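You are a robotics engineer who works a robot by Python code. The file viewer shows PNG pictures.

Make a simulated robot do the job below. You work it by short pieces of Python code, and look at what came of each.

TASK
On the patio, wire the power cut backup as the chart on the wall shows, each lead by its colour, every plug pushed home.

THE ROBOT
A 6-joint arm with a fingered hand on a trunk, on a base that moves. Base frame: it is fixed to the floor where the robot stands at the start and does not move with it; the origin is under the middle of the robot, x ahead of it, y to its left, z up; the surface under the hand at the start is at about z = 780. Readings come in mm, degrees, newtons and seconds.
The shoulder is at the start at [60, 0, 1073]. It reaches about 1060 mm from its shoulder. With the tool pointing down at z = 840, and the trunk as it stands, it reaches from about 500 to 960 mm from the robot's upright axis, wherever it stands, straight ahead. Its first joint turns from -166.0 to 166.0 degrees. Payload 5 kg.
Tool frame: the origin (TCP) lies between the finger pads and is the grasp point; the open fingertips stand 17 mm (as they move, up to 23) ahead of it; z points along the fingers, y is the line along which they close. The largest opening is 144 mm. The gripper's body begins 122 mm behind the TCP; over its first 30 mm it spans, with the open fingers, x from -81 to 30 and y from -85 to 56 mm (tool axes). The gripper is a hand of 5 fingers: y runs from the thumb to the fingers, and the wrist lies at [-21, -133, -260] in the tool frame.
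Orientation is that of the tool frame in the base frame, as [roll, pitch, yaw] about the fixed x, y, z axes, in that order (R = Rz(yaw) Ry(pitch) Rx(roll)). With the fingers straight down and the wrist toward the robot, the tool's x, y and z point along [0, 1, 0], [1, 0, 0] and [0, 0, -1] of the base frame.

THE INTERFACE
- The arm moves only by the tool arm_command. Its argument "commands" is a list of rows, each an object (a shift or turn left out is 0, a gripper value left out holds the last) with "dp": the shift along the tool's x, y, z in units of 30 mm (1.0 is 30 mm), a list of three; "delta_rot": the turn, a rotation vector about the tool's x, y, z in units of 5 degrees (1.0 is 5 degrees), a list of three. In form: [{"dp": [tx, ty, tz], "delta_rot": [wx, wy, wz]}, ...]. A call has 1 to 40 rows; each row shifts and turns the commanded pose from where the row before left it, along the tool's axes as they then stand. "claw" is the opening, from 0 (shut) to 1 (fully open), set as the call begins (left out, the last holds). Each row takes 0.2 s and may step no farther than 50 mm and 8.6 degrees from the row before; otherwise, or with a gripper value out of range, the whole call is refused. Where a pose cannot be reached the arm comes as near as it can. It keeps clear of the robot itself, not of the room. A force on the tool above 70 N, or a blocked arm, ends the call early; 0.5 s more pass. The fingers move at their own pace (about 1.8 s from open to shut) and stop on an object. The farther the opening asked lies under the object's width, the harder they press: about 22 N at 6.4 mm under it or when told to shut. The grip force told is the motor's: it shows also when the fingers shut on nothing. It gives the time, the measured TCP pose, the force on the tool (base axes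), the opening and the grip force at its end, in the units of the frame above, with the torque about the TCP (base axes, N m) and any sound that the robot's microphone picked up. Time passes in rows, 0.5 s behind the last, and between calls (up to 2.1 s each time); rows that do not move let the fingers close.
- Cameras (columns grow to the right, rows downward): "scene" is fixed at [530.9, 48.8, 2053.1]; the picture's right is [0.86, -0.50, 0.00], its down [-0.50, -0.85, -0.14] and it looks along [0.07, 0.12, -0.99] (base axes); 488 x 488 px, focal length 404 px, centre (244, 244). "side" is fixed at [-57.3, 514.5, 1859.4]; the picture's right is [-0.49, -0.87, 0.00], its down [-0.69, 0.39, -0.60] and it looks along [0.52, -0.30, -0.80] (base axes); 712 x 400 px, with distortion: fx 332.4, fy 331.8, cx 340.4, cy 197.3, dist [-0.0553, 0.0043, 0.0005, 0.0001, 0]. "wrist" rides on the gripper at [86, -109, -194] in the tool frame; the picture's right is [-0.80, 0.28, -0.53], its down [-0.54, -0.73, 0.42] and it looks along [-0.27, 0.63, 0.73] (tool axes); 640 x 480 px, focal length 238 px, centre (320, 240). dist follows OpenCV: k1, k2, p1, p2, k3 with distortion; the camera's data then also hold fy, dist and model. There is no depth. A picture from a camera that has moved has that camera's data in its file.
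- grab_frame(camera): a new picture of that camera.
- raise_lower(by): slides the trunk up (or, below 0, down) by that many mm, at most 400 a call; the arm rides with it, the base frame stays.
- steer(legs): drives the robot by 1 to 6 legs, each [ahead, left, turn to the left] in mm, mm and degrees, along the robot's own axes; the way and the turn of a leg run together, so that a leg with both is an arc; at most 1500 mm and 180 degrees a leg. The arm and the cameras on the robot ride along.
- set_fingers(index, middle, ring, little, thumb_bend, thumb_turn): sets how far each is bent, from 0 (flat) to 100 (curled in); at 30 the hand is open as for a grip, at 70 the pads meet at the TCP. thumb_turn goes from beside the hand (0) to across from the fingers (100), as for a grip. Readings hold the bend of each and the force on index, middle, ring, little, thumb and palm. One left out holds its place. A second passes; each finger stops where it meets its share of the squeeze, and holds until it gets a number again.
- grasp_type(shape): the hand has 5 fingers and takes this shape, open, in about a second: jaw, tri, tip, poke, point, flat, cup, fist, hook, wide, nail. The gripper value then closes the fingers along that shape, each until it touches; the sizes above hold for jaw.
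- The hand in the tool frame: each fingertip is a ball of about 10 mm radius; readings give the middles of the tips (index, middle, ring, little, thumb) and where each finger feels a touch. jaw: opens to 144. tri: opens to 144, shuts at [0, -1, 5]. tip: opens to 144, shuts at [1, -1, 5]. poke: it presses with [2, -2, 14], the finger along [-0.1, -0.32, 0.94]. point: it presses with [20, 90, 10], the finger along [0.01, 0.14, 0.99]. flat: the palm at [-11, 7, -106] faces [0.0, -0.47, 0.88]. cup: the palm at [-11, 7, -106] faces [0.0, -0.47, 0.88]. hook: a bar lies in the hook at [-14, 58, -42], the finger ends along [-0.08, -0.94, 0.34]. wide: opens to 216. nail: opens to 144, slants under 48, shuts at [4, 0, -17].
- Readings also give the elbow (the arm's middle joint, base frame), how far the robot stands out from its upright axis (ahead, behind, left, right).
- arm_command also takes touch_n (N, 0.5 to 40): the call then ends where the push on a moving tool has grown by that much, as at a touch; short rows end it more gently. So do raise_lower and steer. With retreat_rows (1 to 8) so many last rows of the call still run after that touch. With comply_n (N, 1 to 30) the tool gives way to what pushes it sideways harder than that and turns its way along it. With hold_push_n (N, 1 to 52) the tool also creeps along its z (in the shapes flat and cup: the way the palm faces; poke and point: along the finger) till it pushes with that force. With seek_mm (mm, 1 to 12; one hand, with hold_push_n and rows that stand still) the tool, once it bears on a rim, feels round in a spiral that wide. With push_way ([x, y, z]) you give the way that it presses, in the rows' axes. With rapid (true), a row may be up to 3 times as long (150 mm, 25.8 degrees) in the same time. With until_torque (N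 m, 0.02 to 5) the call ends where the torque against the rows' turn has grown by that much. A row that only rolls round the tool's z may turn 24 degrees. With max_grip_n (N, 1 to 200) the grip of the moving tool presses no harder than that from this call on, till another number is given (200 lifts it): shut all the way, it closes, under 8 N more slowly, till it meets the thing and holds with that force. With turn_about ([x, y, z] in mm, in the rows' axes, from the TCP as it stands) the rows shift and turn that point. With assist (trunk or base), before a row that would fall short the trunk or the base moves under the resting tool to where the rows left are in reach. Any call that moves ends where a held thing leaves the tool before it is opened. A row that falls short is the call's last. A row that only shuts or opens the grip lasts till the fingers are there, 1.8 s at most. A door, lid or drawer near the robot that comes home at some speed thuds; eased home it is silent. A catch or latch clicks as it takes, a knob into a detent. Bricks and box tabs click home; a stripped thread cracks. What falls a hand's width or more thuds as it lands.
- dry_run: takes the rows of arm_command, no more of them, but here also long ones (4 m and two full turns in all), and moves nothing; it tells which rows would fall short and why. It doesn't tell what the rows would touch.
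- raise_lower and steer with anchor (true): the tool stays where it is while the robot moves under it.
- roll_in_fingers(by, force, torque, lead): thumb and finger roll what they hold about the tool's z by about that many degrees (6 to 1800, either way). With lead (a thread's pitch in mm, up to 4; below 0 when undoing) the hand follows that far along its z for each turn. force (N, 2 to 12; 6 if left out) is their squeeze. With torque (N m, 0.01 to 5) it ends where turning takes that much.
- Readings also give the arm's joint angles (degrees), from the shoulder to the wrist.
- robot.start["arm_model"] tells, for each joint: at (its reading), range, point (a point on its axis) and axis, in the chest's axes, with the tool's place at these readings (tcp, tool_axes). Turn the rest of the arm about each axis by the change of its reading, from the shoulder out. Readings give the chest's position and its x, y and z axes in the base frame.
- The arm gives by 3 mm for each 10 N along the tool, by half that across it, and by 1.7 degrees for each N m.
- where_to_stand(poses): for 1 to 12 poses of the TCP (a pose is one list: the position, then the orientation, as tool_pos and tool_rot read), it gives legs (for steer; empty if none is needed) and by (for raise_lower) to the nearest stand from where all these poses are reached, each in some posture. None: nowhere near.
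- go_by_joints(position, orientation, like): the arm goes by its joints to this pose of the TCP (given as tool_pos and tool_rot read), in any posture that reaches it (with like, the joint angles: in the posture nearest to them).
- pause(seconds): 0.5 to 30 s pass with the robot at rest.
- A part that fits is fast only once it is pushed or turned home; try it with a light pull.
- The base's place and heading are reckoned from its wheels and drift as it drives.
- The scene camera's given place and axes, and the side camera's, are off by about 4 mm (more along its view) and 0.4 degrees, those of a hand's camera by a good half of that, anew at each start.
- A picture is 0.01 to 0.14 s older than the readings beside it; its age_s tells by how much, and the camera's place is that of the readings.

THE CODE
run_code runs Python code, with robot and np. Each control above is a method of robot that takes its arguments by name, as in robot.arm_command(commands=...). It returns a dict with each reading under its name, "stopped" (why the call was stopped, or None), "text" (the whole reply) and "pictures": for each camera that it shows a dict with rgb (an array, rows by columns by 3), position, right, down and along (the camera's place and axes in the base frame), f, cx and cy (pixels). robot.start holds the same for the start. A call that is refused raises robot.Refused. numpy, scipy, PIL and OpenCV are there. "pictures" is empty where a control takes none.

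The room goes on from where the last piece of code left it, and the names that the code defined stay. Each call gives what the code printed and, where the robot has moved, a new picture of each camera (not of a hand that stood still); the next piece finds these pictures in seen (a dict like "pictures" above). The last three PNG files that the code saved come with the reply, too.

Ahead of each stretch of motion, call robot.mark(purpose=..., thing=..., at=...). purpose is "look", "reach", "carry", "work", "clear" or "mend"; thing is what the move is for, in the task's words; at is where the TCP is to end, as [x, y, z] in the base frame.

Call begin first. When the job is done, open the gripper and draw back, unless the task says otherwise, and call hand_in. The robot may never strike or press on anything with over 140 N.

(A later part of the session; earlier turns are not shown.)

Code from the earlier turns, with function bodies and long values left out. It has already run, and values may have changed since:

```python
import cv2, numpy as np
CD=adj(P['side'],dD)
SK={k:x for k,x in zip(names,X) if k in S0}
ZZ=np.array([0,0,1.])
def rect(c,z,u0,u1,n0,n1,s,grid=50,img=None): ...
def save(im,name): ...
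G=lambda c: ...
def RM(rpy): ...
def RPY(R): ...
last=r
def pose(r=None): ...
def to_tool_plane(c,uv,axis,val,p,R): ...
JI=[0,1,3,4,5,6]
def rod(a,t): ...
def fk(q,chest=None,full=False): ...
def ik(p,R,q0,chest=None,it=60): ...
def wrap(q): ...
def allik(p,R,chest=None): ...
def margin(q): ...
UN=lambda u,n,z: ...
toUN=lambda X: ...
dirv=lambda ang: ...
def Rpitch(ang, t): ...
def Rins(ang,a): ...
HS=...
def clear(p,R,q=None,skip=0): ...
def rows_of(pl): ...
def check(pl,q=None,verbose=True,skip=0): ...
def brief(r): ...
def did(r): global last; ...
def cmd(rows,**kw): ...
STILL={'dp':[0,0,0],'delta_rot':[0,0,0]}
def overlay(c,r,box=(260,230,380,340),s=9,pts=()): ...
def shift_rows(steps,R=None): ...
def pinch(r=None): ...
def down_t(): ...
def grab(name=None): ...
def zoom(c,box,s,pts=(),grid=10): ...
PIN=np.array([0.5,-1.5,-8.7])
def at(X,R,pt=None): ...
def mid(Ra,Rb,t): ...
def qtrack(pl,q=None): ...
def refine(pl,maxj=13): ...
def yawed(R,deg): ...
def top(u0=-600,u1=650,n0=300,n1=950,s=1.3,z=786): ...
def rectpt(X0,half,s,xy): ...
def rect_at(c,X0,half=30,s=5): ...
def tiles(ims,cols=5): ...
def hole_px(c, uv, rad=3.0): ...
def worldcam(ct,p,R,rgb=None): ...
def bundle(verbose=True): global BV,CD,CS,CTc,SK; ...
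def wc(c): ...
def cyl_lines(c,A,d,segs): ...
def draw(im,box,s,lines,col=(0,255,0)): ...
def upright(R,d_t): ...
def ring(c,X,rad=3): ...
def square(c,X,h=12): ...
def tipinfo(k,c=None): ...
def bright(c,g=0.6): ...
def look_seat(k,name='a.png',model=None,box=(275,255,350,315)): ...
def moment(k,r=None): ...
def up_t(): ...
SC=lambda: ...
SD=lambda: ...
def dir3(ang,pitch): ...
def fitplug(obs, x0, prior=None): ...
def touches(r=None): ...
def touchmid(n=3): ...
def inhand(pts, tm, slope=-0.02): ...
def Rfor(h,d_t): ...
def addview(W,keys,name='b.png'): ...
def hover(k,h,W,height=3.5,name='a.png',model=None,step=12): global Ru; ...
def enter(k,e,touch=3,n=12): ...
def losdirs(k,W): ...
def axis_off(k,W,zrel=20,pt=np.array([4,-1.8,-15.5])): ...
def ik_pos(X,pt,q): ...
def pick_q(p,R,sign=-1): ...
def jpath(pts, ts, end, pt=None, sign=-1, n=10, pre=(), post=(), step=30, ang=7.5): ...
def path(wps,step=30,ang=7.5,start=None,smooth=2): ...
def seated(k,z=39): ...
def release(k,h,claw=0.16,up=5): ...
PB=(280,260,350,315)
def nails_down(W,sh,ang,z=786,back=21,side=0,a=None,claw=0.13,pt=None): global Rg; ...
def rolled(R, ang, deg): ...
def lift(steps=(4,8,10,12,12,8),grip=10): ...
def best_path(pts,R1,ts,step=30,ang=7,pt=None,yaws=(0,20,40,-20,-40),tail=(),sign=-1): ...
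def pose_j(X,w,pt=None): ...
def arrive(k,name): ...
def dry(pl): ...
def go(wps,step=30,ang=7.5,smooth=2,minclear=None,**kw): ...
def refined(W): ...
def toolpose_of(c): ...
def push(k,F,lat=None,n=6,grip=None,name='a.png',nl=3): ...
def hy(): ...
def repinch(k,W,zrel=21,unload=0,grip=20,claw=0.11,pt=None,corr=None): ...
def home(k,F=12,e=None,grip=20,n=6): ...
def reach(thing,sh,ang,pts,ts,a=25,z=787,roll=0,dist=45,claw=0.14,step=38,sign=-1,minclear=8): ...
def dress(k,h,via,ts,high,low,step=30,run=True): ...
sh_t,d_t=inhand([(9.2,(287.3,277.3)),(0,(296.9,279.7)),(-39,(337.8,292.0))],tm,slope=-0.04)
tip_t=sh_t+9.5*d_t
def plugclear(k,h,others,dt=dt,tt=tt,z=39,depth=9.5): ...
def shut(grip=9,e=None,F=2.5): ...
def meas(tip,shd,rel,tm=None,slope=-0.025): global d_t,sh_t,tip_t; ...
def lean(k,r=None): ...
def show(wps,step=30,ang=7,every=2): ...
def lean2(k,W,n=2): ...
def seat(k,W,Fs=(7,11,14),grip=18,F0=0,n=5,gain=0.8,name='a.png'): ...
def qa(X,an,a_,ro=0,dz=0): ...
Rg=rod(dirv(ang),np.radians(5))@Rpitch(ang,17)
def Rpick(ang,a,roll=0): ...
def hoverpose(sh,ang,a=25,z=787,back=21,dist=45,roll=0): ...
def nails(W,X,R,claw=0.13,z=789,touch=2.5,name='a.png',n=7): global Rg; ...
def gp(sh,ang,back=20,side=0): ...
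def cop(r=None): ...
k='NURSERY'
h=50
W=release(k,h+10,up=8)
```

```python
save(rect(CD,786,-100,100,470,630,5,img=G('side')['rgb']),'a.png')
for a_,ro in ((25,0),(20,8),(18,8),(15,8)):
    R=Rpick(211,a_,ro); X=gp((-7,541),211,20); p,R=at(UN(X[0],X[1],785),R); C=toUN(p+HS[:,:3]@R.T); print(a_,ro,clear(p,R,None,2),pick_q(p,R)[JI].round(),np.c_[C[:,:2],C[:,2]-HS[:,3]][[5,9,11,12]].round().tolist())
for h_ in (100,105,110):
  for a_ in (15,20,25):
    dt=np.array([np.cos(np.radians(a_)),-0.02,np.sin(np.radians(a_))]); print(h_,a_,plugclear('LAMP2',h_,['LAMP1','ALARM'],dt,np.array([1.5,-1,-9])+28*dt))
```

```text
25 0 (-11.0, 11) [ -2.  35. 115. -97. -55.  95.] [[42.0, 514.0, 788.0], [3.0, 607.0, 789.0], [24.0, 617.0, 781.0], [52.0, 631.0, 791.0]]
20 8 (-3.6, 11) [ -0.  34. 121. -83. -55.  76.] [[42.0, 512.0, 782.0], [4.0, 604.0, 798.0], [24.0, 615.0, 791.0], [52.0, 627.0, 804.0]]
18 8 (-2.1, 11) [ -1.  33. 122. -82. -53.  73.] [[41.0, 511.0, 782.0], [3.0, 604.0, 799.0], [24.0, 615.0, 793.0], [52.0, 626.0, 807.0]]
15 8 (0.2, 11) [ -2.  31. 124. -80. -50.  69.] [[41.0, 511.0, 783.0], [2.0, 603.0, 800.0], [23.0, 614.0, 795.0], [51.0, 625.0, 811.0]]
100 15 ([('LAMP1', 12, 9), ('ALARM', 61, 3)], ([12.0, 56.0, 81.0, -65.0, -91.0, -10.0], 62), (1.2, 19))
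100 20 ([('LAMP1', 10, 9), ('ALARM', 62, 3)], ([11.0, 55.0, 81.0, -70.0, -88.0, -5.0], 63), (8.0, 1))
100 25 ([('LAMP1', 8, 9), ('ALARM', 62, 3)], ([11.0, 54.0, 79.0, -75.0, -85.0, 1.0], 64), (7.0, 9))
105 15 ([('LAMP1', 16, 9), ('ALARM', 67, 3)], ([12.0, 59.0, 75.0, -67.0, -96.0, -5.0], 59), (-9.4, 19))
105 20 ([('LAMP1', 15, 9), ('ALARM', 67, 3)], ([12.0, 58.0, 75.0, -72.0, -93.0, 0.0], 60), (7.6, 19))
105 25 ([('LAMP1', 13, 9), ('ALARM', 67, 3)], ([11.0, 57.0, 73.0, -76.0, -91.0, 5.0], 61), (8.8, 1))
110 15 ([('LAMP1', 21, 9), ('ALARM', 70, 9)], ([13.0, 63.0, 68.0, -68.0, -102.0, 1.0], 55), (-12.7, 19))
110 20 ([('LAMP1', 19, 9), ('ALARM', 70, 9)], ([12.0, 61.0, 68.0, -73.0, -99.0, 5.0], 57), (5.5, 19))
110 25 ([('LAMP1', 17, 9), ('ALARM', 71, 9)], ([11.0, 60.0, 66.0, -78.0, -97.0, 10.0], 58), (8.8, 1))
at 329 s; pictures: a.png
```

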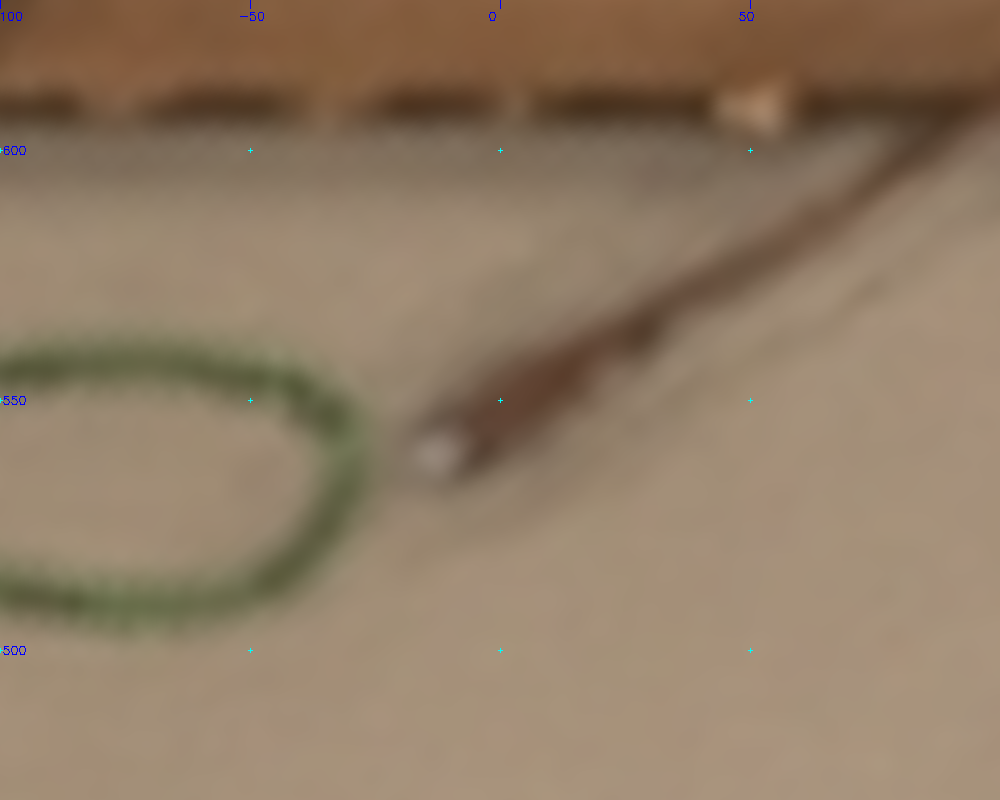

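```python
sh=(-7,541); ang=209
W=reach('brown lead second plug',sh,ang,[UN(425,700,925),UN(130,545,925)],[0.12,0.75],a=17,roll=7)
```

```text
rows 18 ik True margin 14 jump 7 |j6|min 51 clear (21.2, 1) end [  1.  23. 128. -86. -51.  78.]
t 333.0 unz [ 13.98 529.99 825.3 ] rot [172.8, -17.0, 142.5] F(unz) [ 0.67 -1.02  0.4 ] T [-0.01, -0.01, -0.02] gap 20.4 grip 0.0 ff [0.0, 0.1, 0.0, 0.0, 0.0, 0.0] stop None ["joints allow a turn about the tool's z of: [50.0, -200.0]"]
at 333 s; pictures: scene, wrist, side, a.png
```

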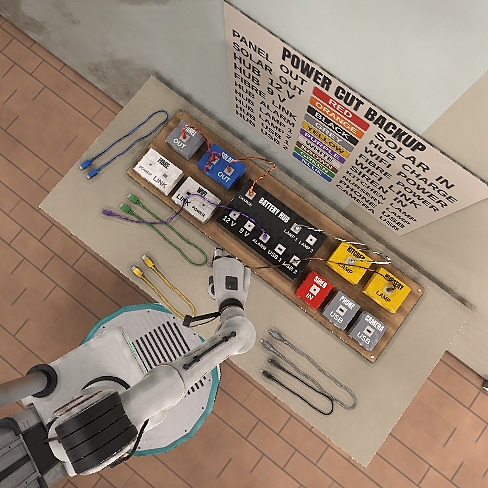

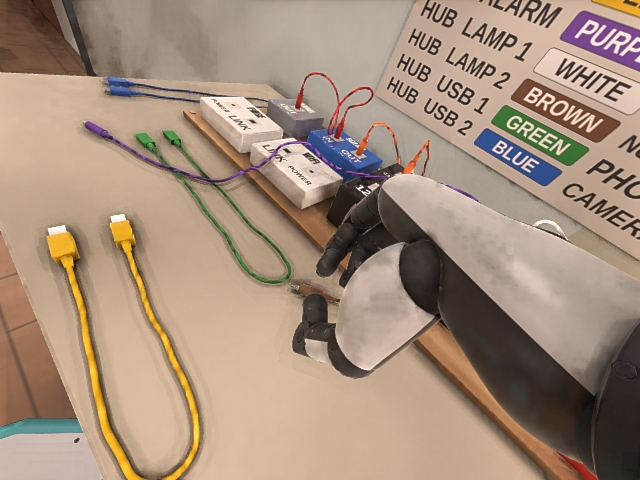

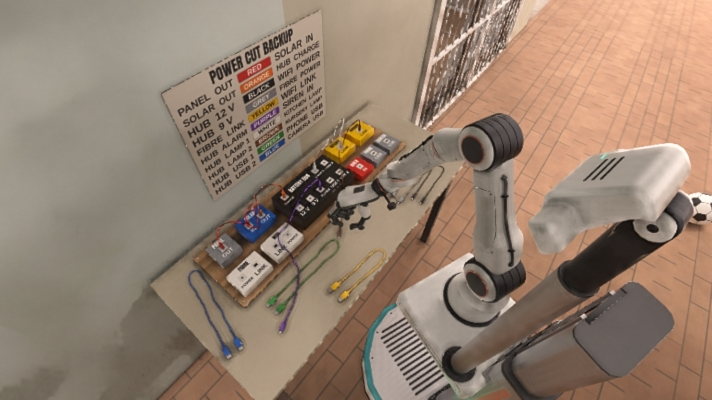

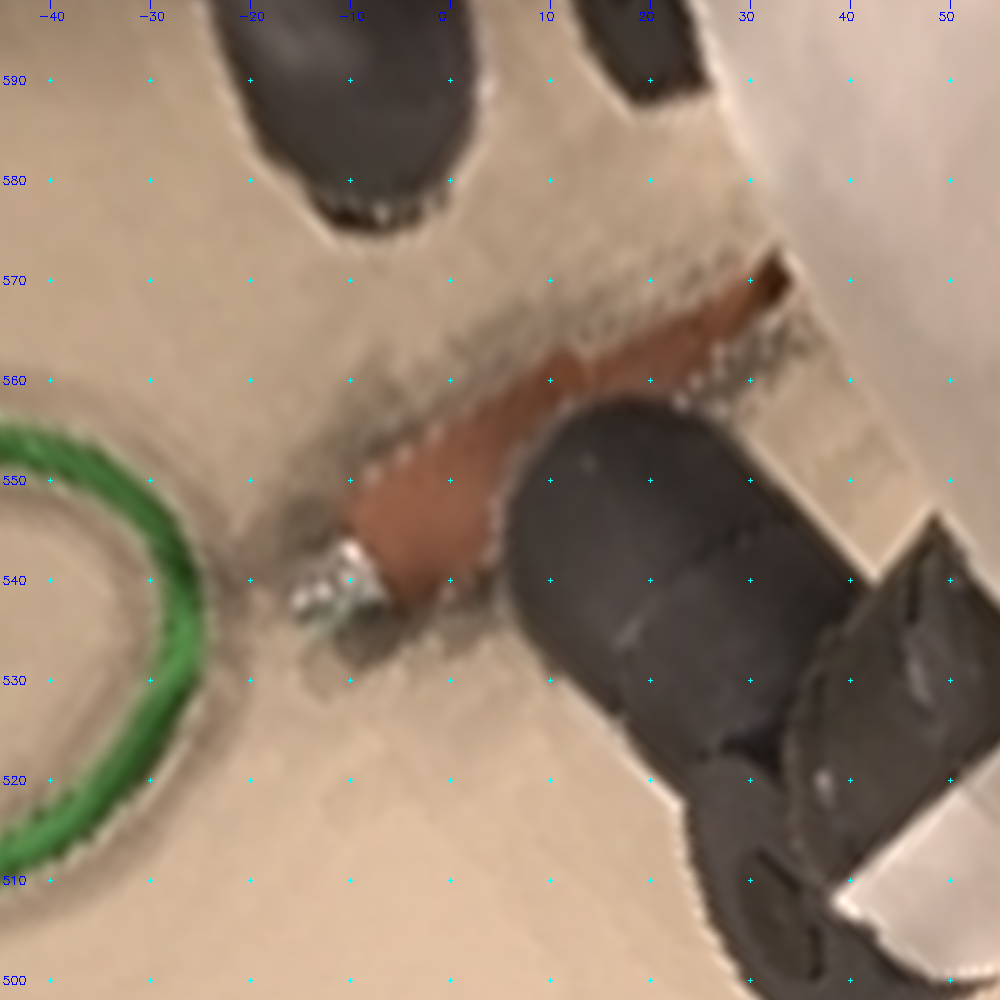

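```python
def nails(W,X,R,claw=0.13,z=787.5,name='a.png',n=5,F=3.5):
    global Rg
    Rg=R; pl=path([at(UN(X[0],X[1],z),Rg,np.array([0.5,-0.8,-8.7]))],step=12,ang=5,start=toolpose_of(W)); ok,q,cl,j=check(pl); assert ok
    cmd(rows_of(pl),claw=claw)
    cmd([STILL]*n,hold_push_n=F,push_way=down_t()); W=grab(); p,R=toolpose_of(W); print('pin',toUN(p+R@PIN),'cop',cop())
    save(zoom(bright(W,.85),PB,14),name); return W
W=nails(W,gp((-7.8,543.1),212.5,19.5,0),Rpick(211,17,7),claw=0.13,z=788.5)
```

```text
rows 7 ik True margin 19 jump 2 |j6|min 51 clear (1.3, 11) end [ -1.  32. 122. -83. -51.  74.]
t 334.7 unz [  6.14 554.95 779.2 ] rot [172.9, -16.9, 144.8] F(unz) [-0.43 -0.26 -0.5 ] T [-0.01, 0.06, 0.0] gap 19.6 grip 0.1 ff [0.0, 0.1, 0.0, 0.0, 0.0, 0.0] stop None ["joints allow a turn about the tool's z of: [50.0, -190.0]"]
t 336.2 unz [  5.94 555.78 776.  ] rot [172.8, -16.8, 144.9] F(unz) [0.05 0.95 3.3 ] T [-0.11, 0.01, -0.04] gap 19.3 grip 0.0 ff [0.0, 0.0, 0.1, 0.0, 3.5, 0.0] stop None ['mean force: [-0.42, -0.08, 2.27]', 'touch: [-, -, -, -, [-2.9, -22.5, -8.7]]', "joints allow a turn about the tool's z of: [50.0, -190.0]"]
pin [  9.15 553.98 784.79] cop (array([-16., -28.,  -8.]), array([ 36., 541., 776.]))
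at 336 s; pictures: scene, wrist, side, a.png
```

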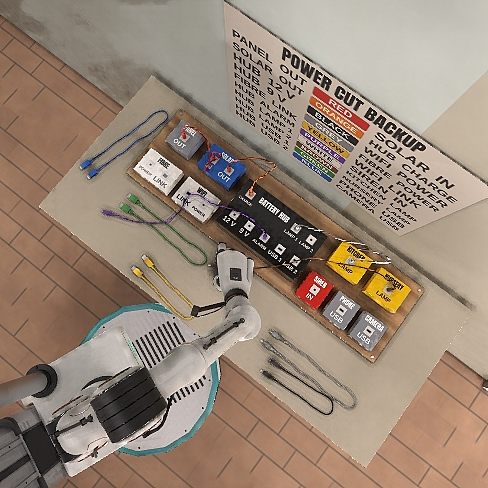

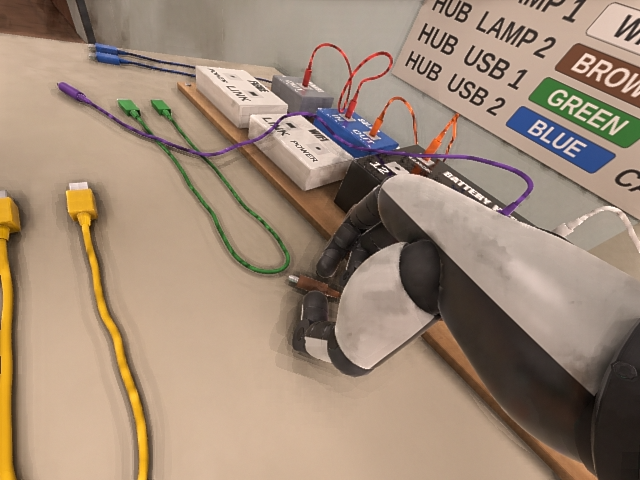

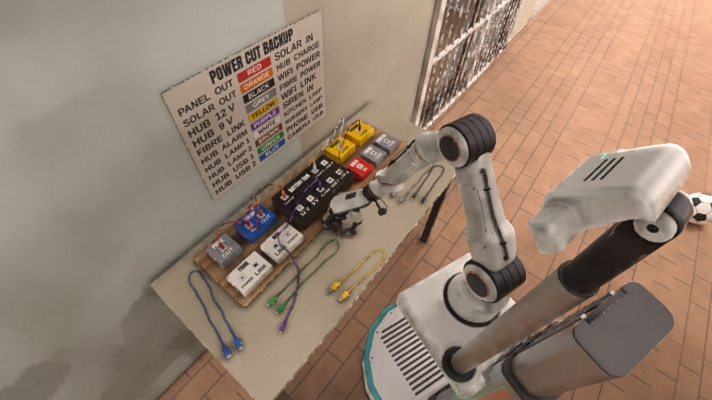

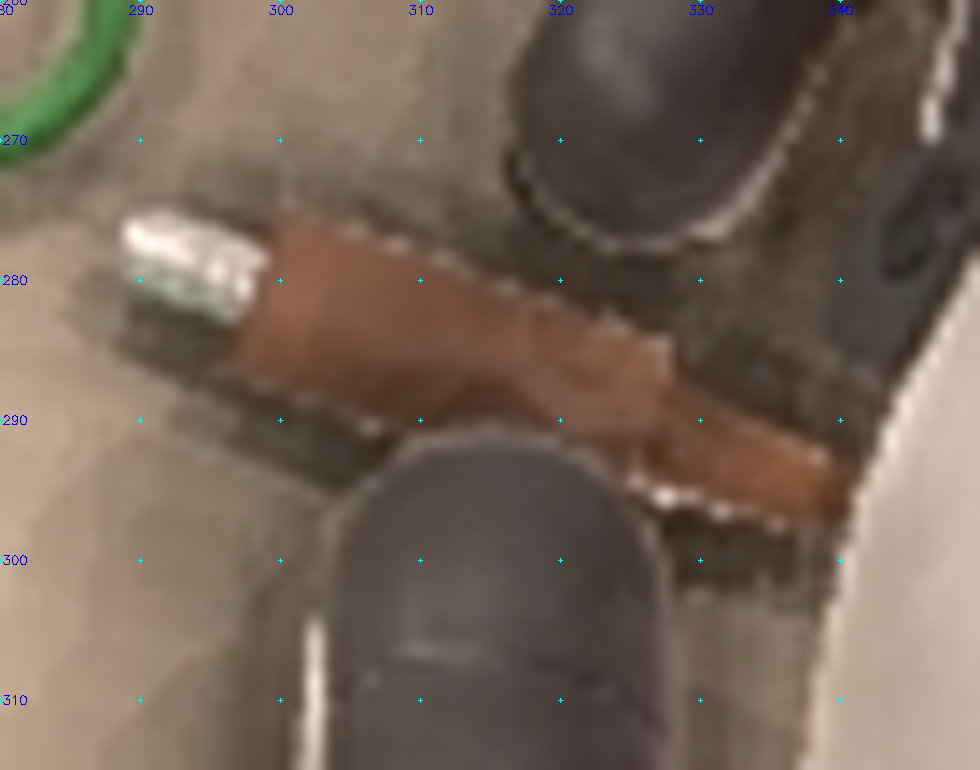

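```python
W=shut(9,F=3); t_=touches()
assert t_[0] and t_[4] and last['finger_gap']>1.5
k='LAMP2'; robot.mark(purpose='carry',thing='brown plug to HUB LAMP 2',at=(SK[k]+25*ZZ).round().tolist())
W=lift(grip=11)
```

```text
t 338.8 unz [  6.87 554.88 774.  ] rot [172.8, -16.8, 144.9] F(unz) [-0.3   0.33  3.4 ] T [-0.02, 0.02, 0.02] gap 4.9 grip 8.9 ff [7.7, 0.0, 0.1, 0.0, 10.2, 0.0] stop None ['mean force: [-0.28, -0.33, 3.29]', 'touch: [[3.7, 5.1, -13.6], -, -, -, [2.3, -8.6, -12.4]]', "joints allow a turn about the tool's z of: [50.0, -190.0]"]
pin [  9.92 553.79 782.23]
t 340.5 unz [  4.99 554.76 829.  ] rot [172.7, -16.8, 144.7] F(unz) [-0.19  0.61 -1.3 ] T [0.02, 0.0, -0.01] gap 3.6 grip 11.1 ff [8.3, 0.1, 0.0, 0.1, 8.6, 0.0] stop None ['touch: [[3.3, 4.8, -13.2], -, -, -, [2.7, -5.6, -13.3]]', "joints allow a turn about the tool's z of: [50.0, -200.0]"]
at 340 s; pictures: scene, wrist, side, b.png, a.png
```

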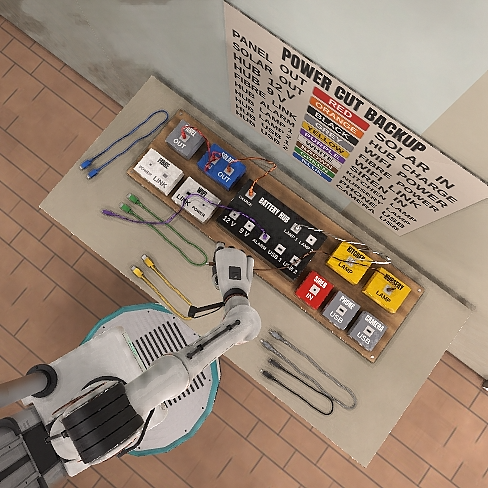

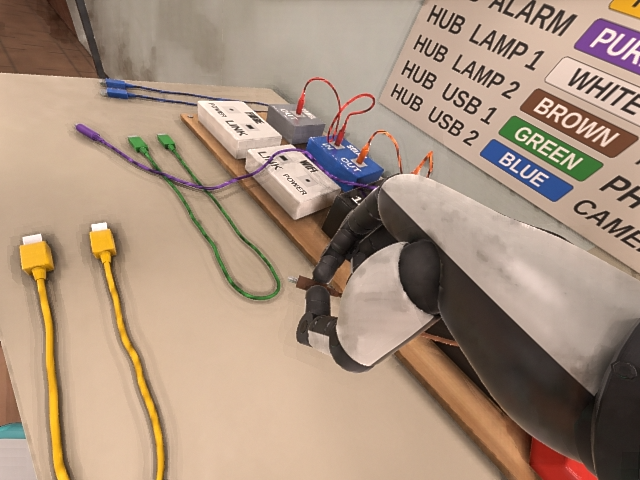

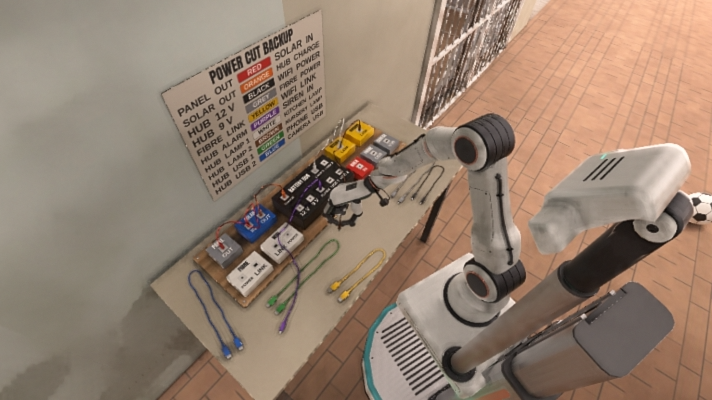

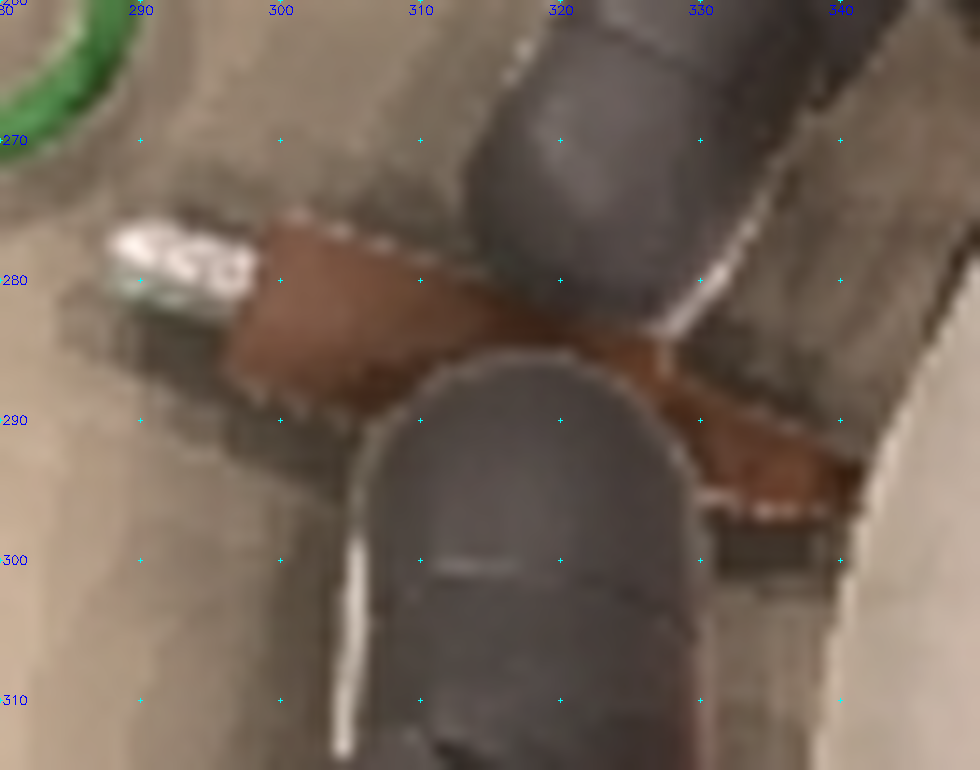

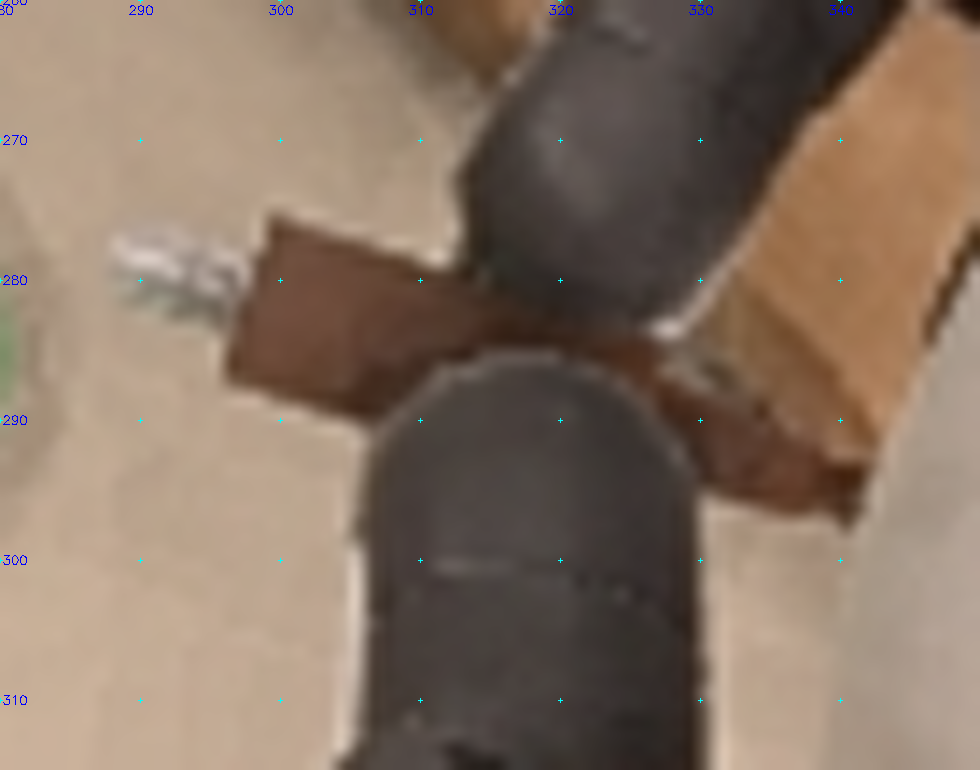

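```python
meas((287.7,278),(297.8,281.2),(338,293.8),touchmid(1),slope=-0.025)
h=104; Ri=Rfor(h,d_t); end=at(SK[k]+42*ZZ,Ri,tip_t)
wps=jpath([UN(60,570,980),UN(190,700,1170),UN(300,835,1265),UN(285,872,1120)],[0.2,0.55,0.8,0.92],at(UN(210,835,1005),Ri),post=[at(UN(192,787,955),Ri),end])
show(wps,33,7,every=3)
go(wps,step=33,ang=7,minclear=8); W=arrive(k,k)
```

```text
in hand [21.61 -1.89 -3.82 24.76 -0.04] grip at -20.9 res [ 1.6   0.26 -0.3  -0.45 -0.96 -0.8   1.49 -0.77 -0.42]
[  8. 554. 837.] plug [-0.84 -0.52 -0.14] fingers -171 -72 [ -2.  25. 123. -89. -52.  83.] (16.5, 12)
[ 31. 561. 900.] plug [-0.8  -0.53 -0.27] fingers 159 -74 [  1.  16. 125. -88. -56.  78.] (67.7, 11)
[ 67. 577. 988.] plug [-0.72 -0.5  -0.48] fingers 118 -69 [  6.   7. 125. -86. -61.  70.] (142.2, 11)
[ 112.  622. 1056.] plug [-0.61 -0.43 -0.67] fingers 100 -60 [  9.   7. 116. -85. -67.  63.] (177.7, 0)
[ 160.  670. 1126.] plug [-0.45 -0.32 -0.83] fingers 91 -48 [ 11.  10. 105. -83. -72.  56.] (217.5, 11)
[ 210.  724. 1187.] plug [-0.27 -0.18 -0.95] fingers 88 -37 [ 13.  17.  90. -82. -78.  49.] (177.3, 11)
[ 264.  790. 1234.] plug [-0.07  0.   -1.  ] fingers 87 -25 [ 14.  30.  68. -80. -83.  42.] (125.8, 11)
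[ 297.  843. 1235.] plug [ 0.09  0.15 -0.98] fingers 89 -16 [ 15.  43.  49. -79. -88.  35.] (80.8, 1)
[ 287.  866. 1140.] plug [ 0.09  0.14 -0.99] fingers 94 -17 [ 13.  53.  44. -78. -91.  31.] (55.9, 1)
[ 246.  853. 1061.] plug [ 0.04  0.06 -1.  ] fingers 100 -22 [ 12.  54.  51. -77. -94.  28.] (66.8, 5)
[203. 816. 985.] plug [ 0.  0. -1.] fingers 105 -25 [ 11.  52.  65. -77. -94.  20.] (86.7, 2)
[191. 788. 930.] plug [ 0.  0. -1.] fingers 105 -25 [ 11.  52.  74. -76. -92.  10.] (38.3, 2)
rows 33 ik True margin 21 jump 9 |j6|min 52 clear (16.5, 12) end [ 11.  52.  74. -76. -92.  10.]
rows 33 ik True margin 21 jump 9 |j6|min 52 clear (16.5, 12) end [ 11.  52.  74. -76. -92.  10.]
t 347.5 unz [190.   796.96 925.6 ] rot [175.1, 65.4, -148.7] F(unz) [-1.28  0.29 -0.5 ] T [0.0, 0.01, 0.0] gap 3.0 grip 4.5 ff [4.2, 0.0, 0.0, 0.0, 4.3, 0.0] stop None ['touch: [[3.0, 5.0, -10.7], -, -, -, [3.8, -5.6, -11.0]]', "joints allow a turn about the tool's z of: [210.0, -110.0]"]
at 348 s; pictures: scene, wrist, side, b.png, a.png, c.png
```

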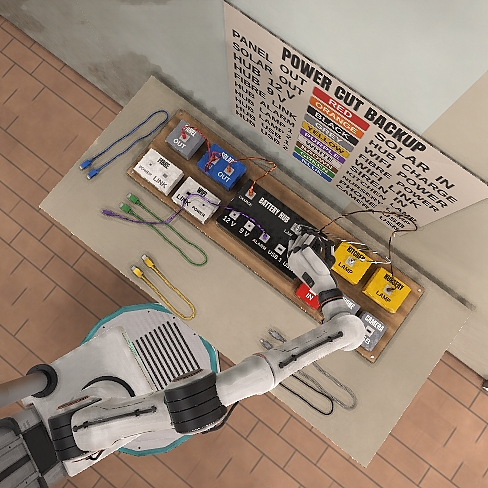

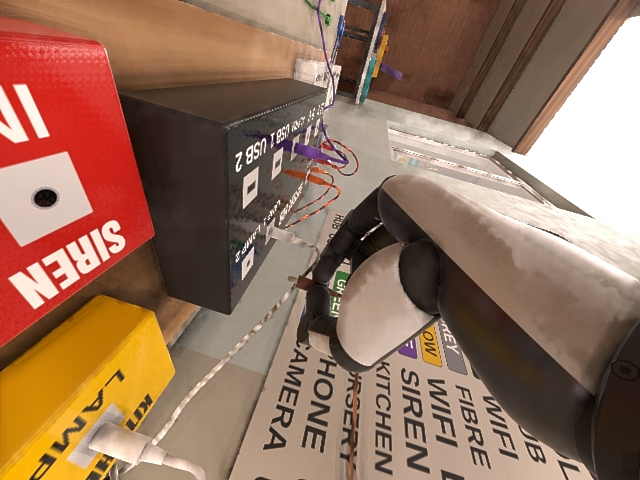

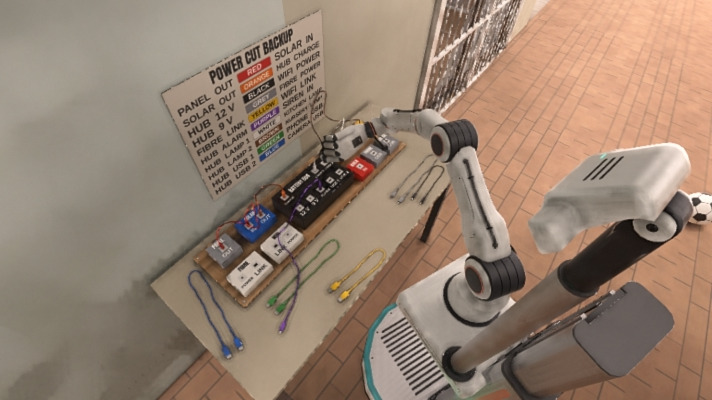

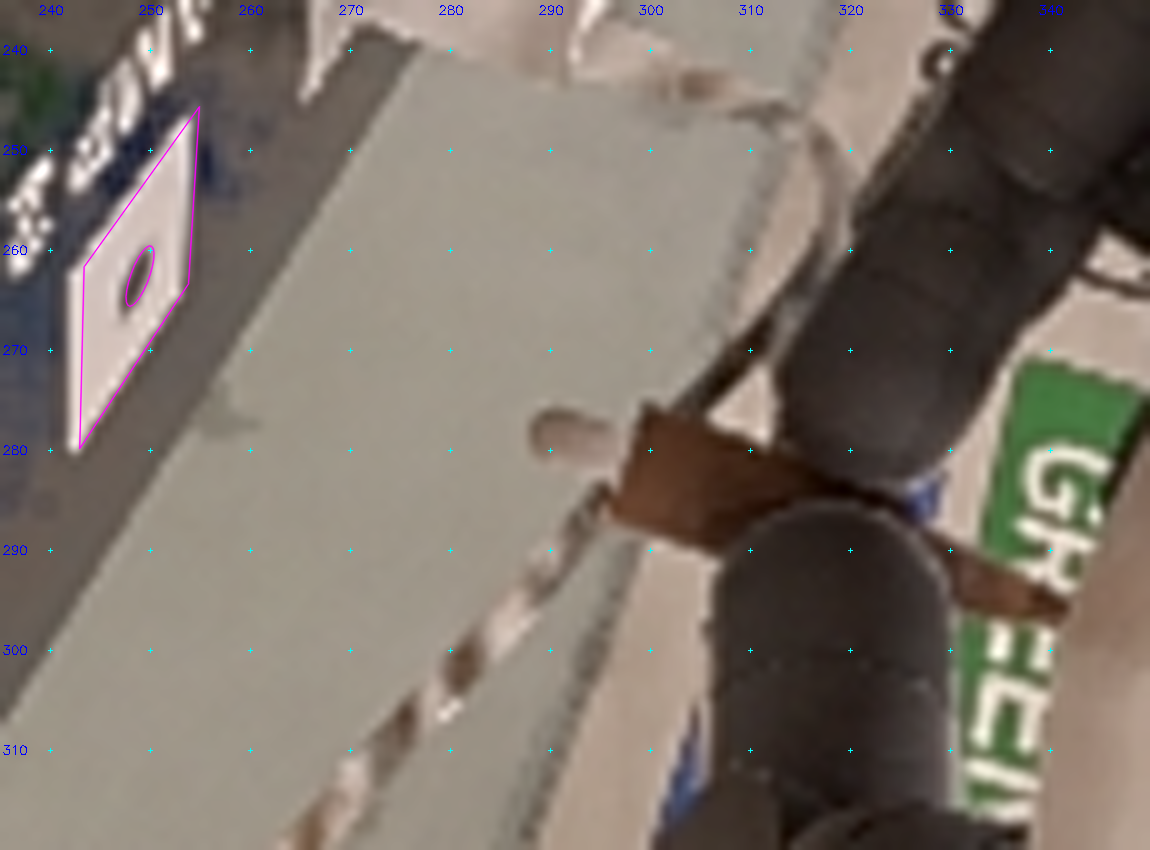

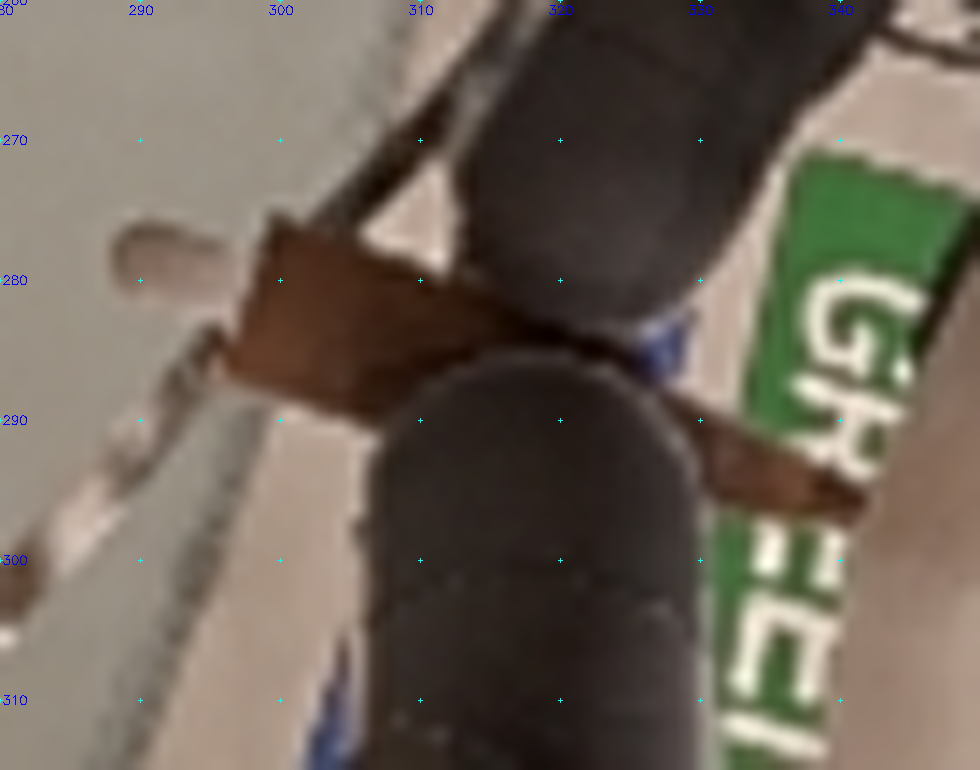

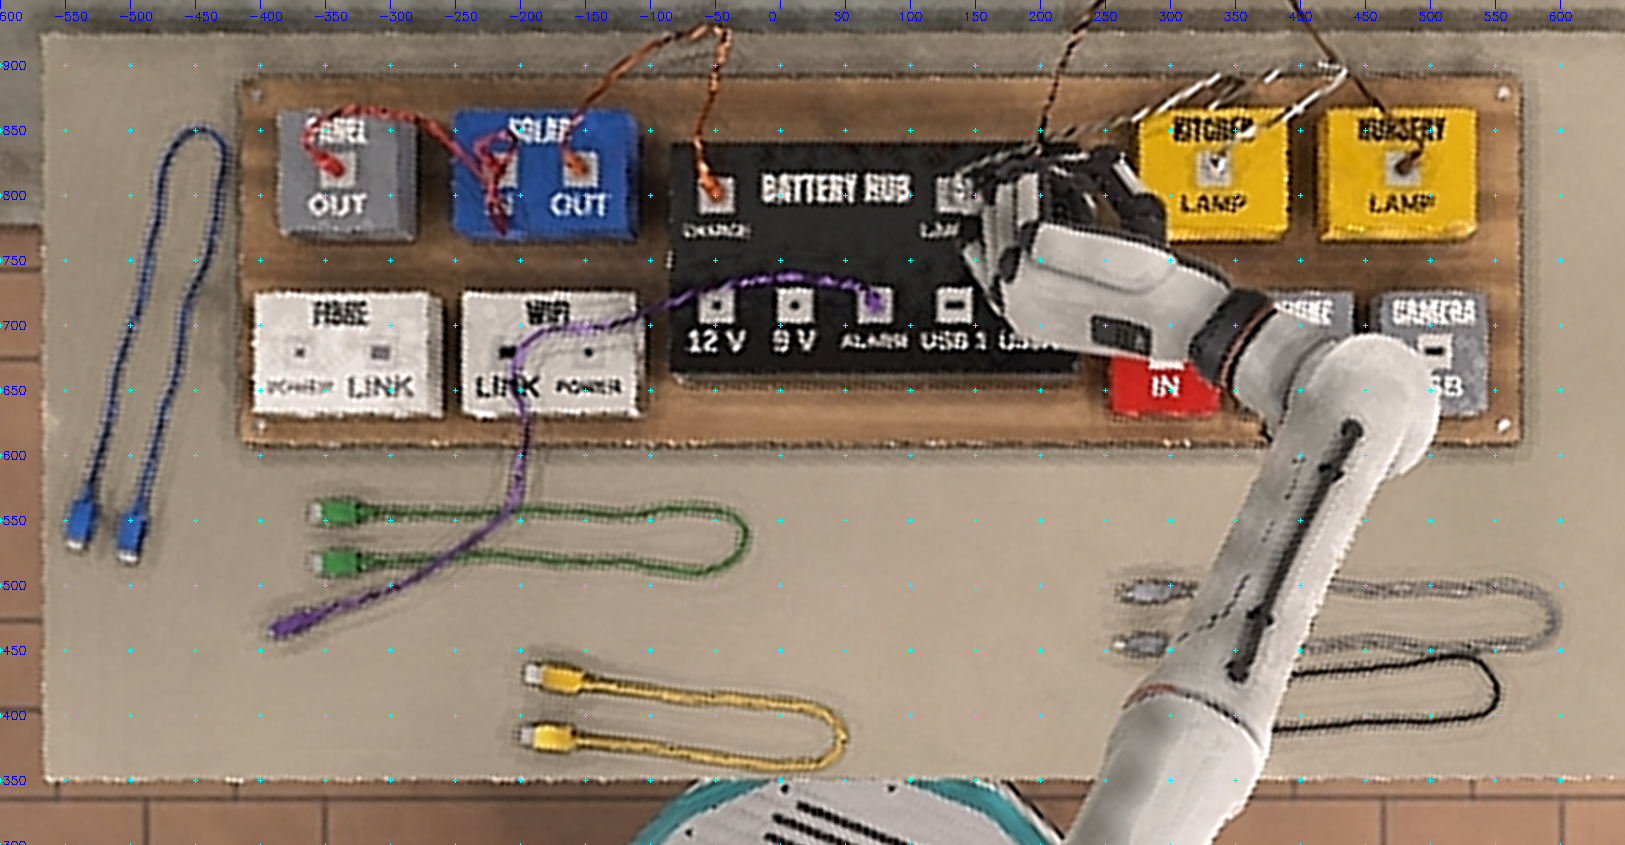

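```python
meas((287.9,277.9),(297.8,281.3),(337.7,294.5),touchmid(1)*0.7+0.3*np.array([3,-0.4,-12.5]),slope=-0.02)
W=grab(); ob=addview(W,['LAMP2','SIREN']); bundle(False); refined(W)
Wh=hover(k,h,W)
```

```text
in hand [21.21 -1.47 -2.97 23.7  -0.03] grip at -19.8 res [ 1.49  0.4  -0.12 -0.44 -1.09 -0.74  1.24 -0.46 -0.25]
LAMP2 [-0.49  0.64] 11 True
SIREN [-1.86  2.65] 340 True
cost 29.0 n 330 hand [-0.31  2.01  0.05  0.14 -0.04  0.05] +- [0.37 0.4  0.38 0.06 0.06 0.05] th 0.07
pose fix [-0.28 -0.25  0.09] [ 0.01  0.02 -0.04]
rows 5 ik True margin 63 jump 2 |j6|min 91 clear (16.0, 9) end [ 11.  55.  75. -75. -91.   5.]
t 348.9 unz [185.86 794.95 889.9 ] rot [176.3, 66.1, -147.8] F(unz) [0.26 0.11 0.3 ] T [-0.01, 0.05, 0.01] gap 3.6 grip 4.7 ff [3.9, 0.1, 0.1, 0.1, 4.3, 0.1] stop None ['touch: [[3.0, 4.6, -12.0], -, -, -, [3.3, -5.9, -11.0]]', "joints allow a turn about the tool's z of: [220.0, -110.0]"]
tip-hole [-1.67 -0.46  4.61] [ 0. -0. -1.]
at 349 s; pictures: scene, wrist, side, b.png, a.png
```

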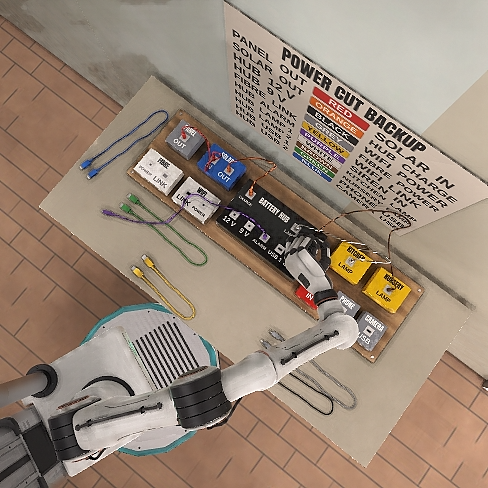

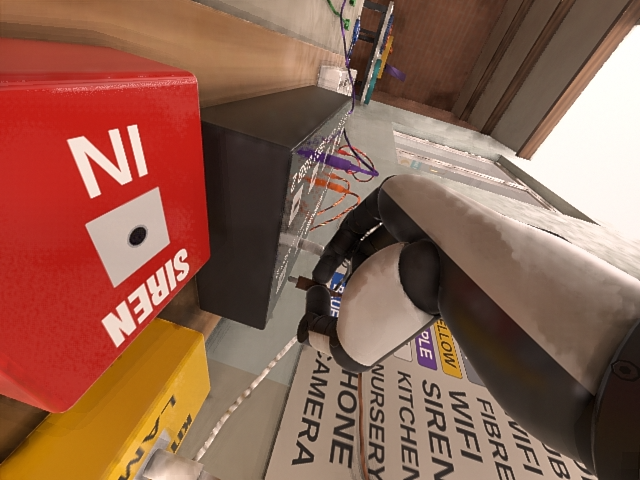

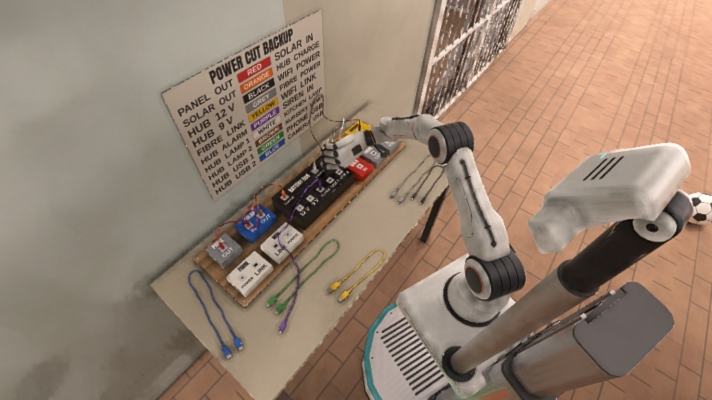

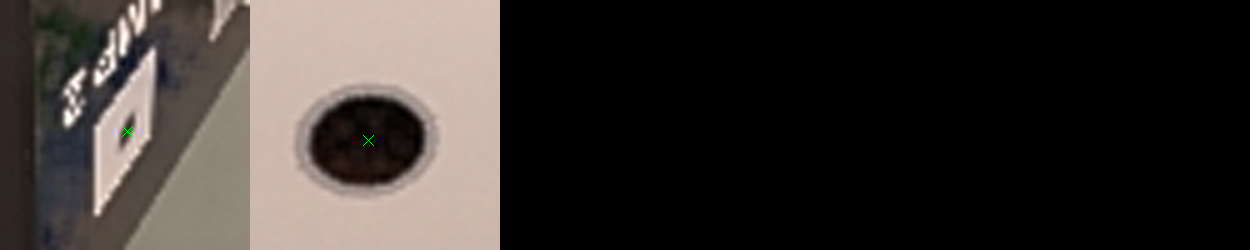

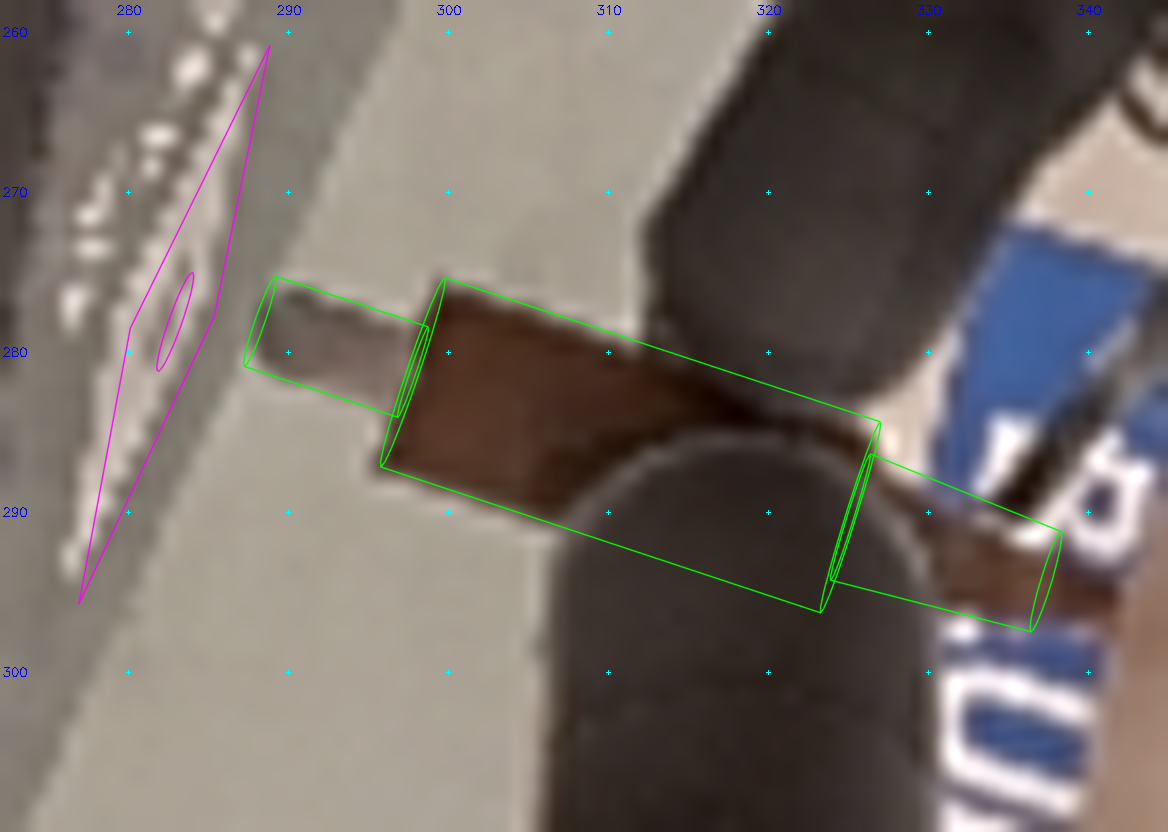

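```python
los,lf=losdirs(k,Wh); hd,y=hy(); W,t=enter(k,UN(1.5,0.3,0),touch=3.2); W=look_seat(k); print(lean2(k,W))
```

```text
t 351.2 unz [187.74 794.53 884.4 ] rot [176.4, 66.0, -147.7] F(unz) [-1.41  0.24 -0.3 ] T [0.04, 0.0, 0.04] gap 3.7 grip 8.3 ff [6.8, 0.1, 0.0, 0.0, 6.9, 0.1] stop stopped in row 9: the force on the tool changed by as much as was asked; the commanded pose now lies on the row's line, as far along as the tool got ['touch: [[2.3, 4.0, -10.0], -, -, -, [1.5, -6.0, -9.9]]', "joints allow a turn about the tool's z of: [220.0, -110.0]", "stopped in row 9: the force on the tool changed by as much as was asked; the commanded pose now lies on the row's line, as far along as the tool got"]
tip [ 0.38 -0.74 -0.9 ]
[ 0.13 -0.23 28.84]
at 351 s; pictures: scene, wrist, side, a.png
```

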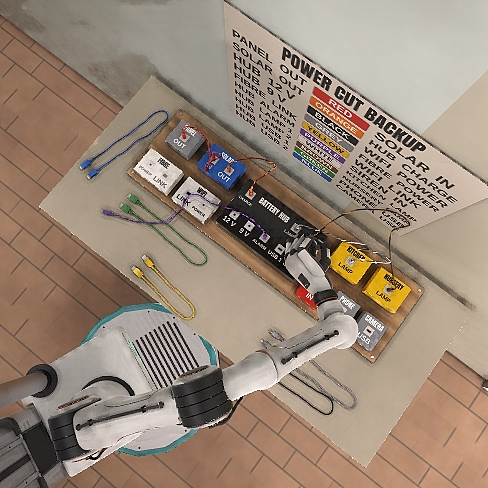

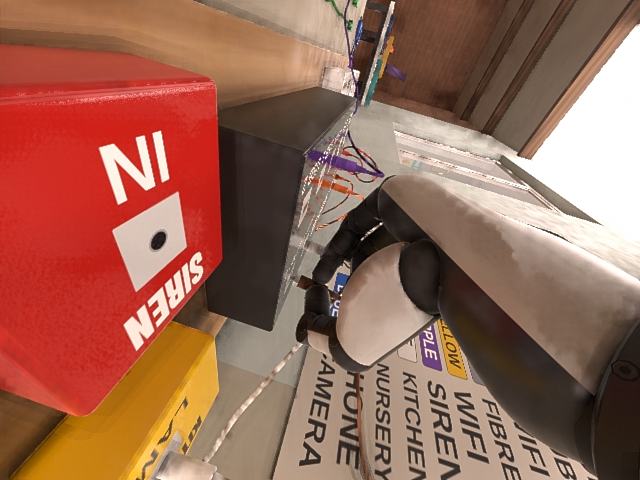

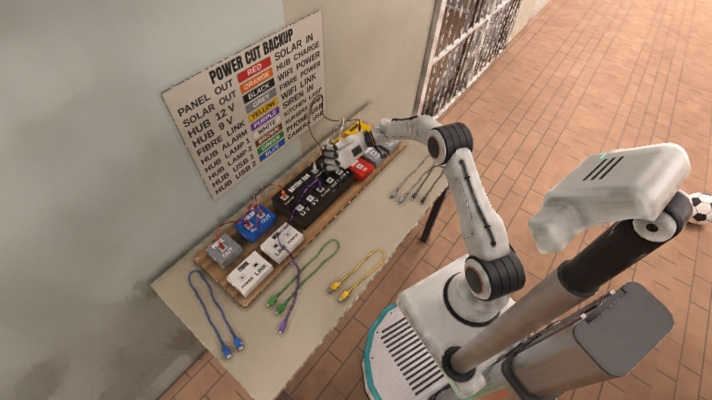

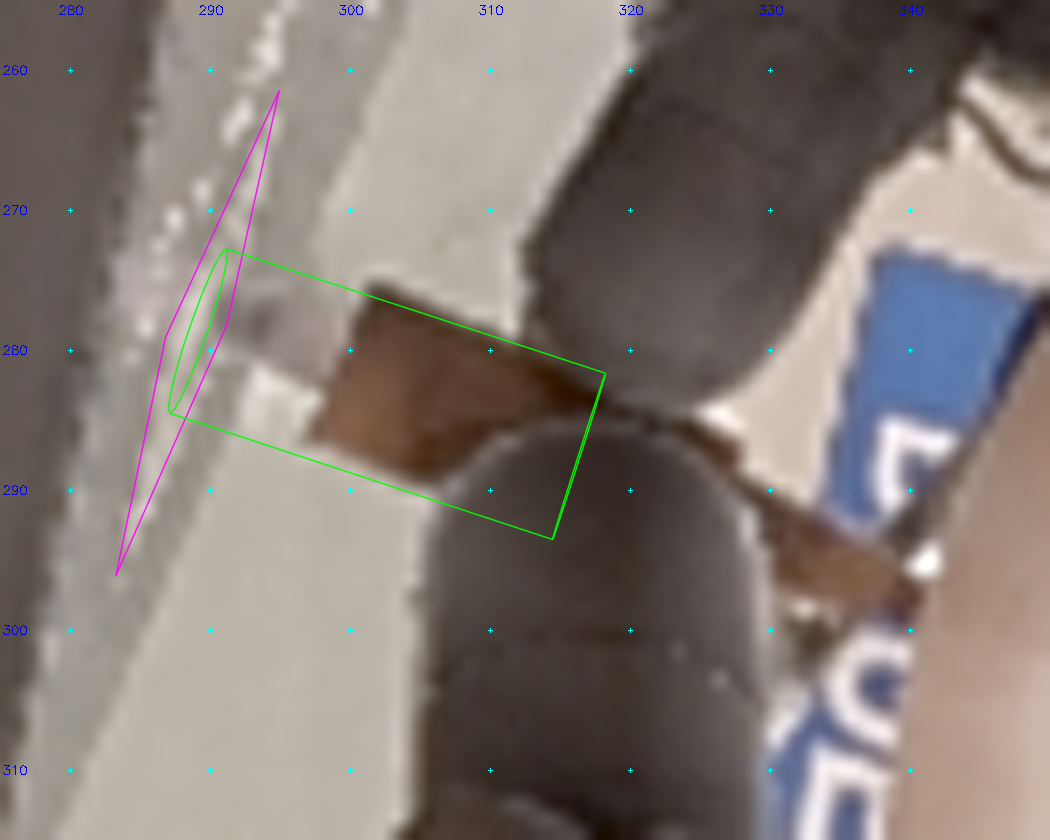

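```python
save(zoom(bright(W,.85),PB,14),'a.png')
old=(sh_t,d_t,tip_t)
for sl in (-0.02,0.02):
    meas((290,276.5),(299.5,280.7),(338.7,297.3),touchmid(1),slope=sl); p,R=toolpose_of(W); print(tipinfo(k,W),toUN(R@d_t))
```

```text
in hand [20.34 -1.11 -4.97 17.76  0.01] grip at -19.1 res [ 1.53  1.01  0.46  0.07 -1.99 -1.16  0.49  0.89  1.08]
[ 0.35 -3.29  0.78] [-0.01 -0.11 -0.99]
in hand [20.14 -0.67 -4.23 19.87  0.03] grip at -19.1 res [ 1.57  0.89  0.35 -0.05 -1.88 -0.9   0.46  0.81  0.37]
[-0.55 -2.36  0.65] [-0.04 -0.08 -1.  ]
at 351 s; pictures: a.png
```

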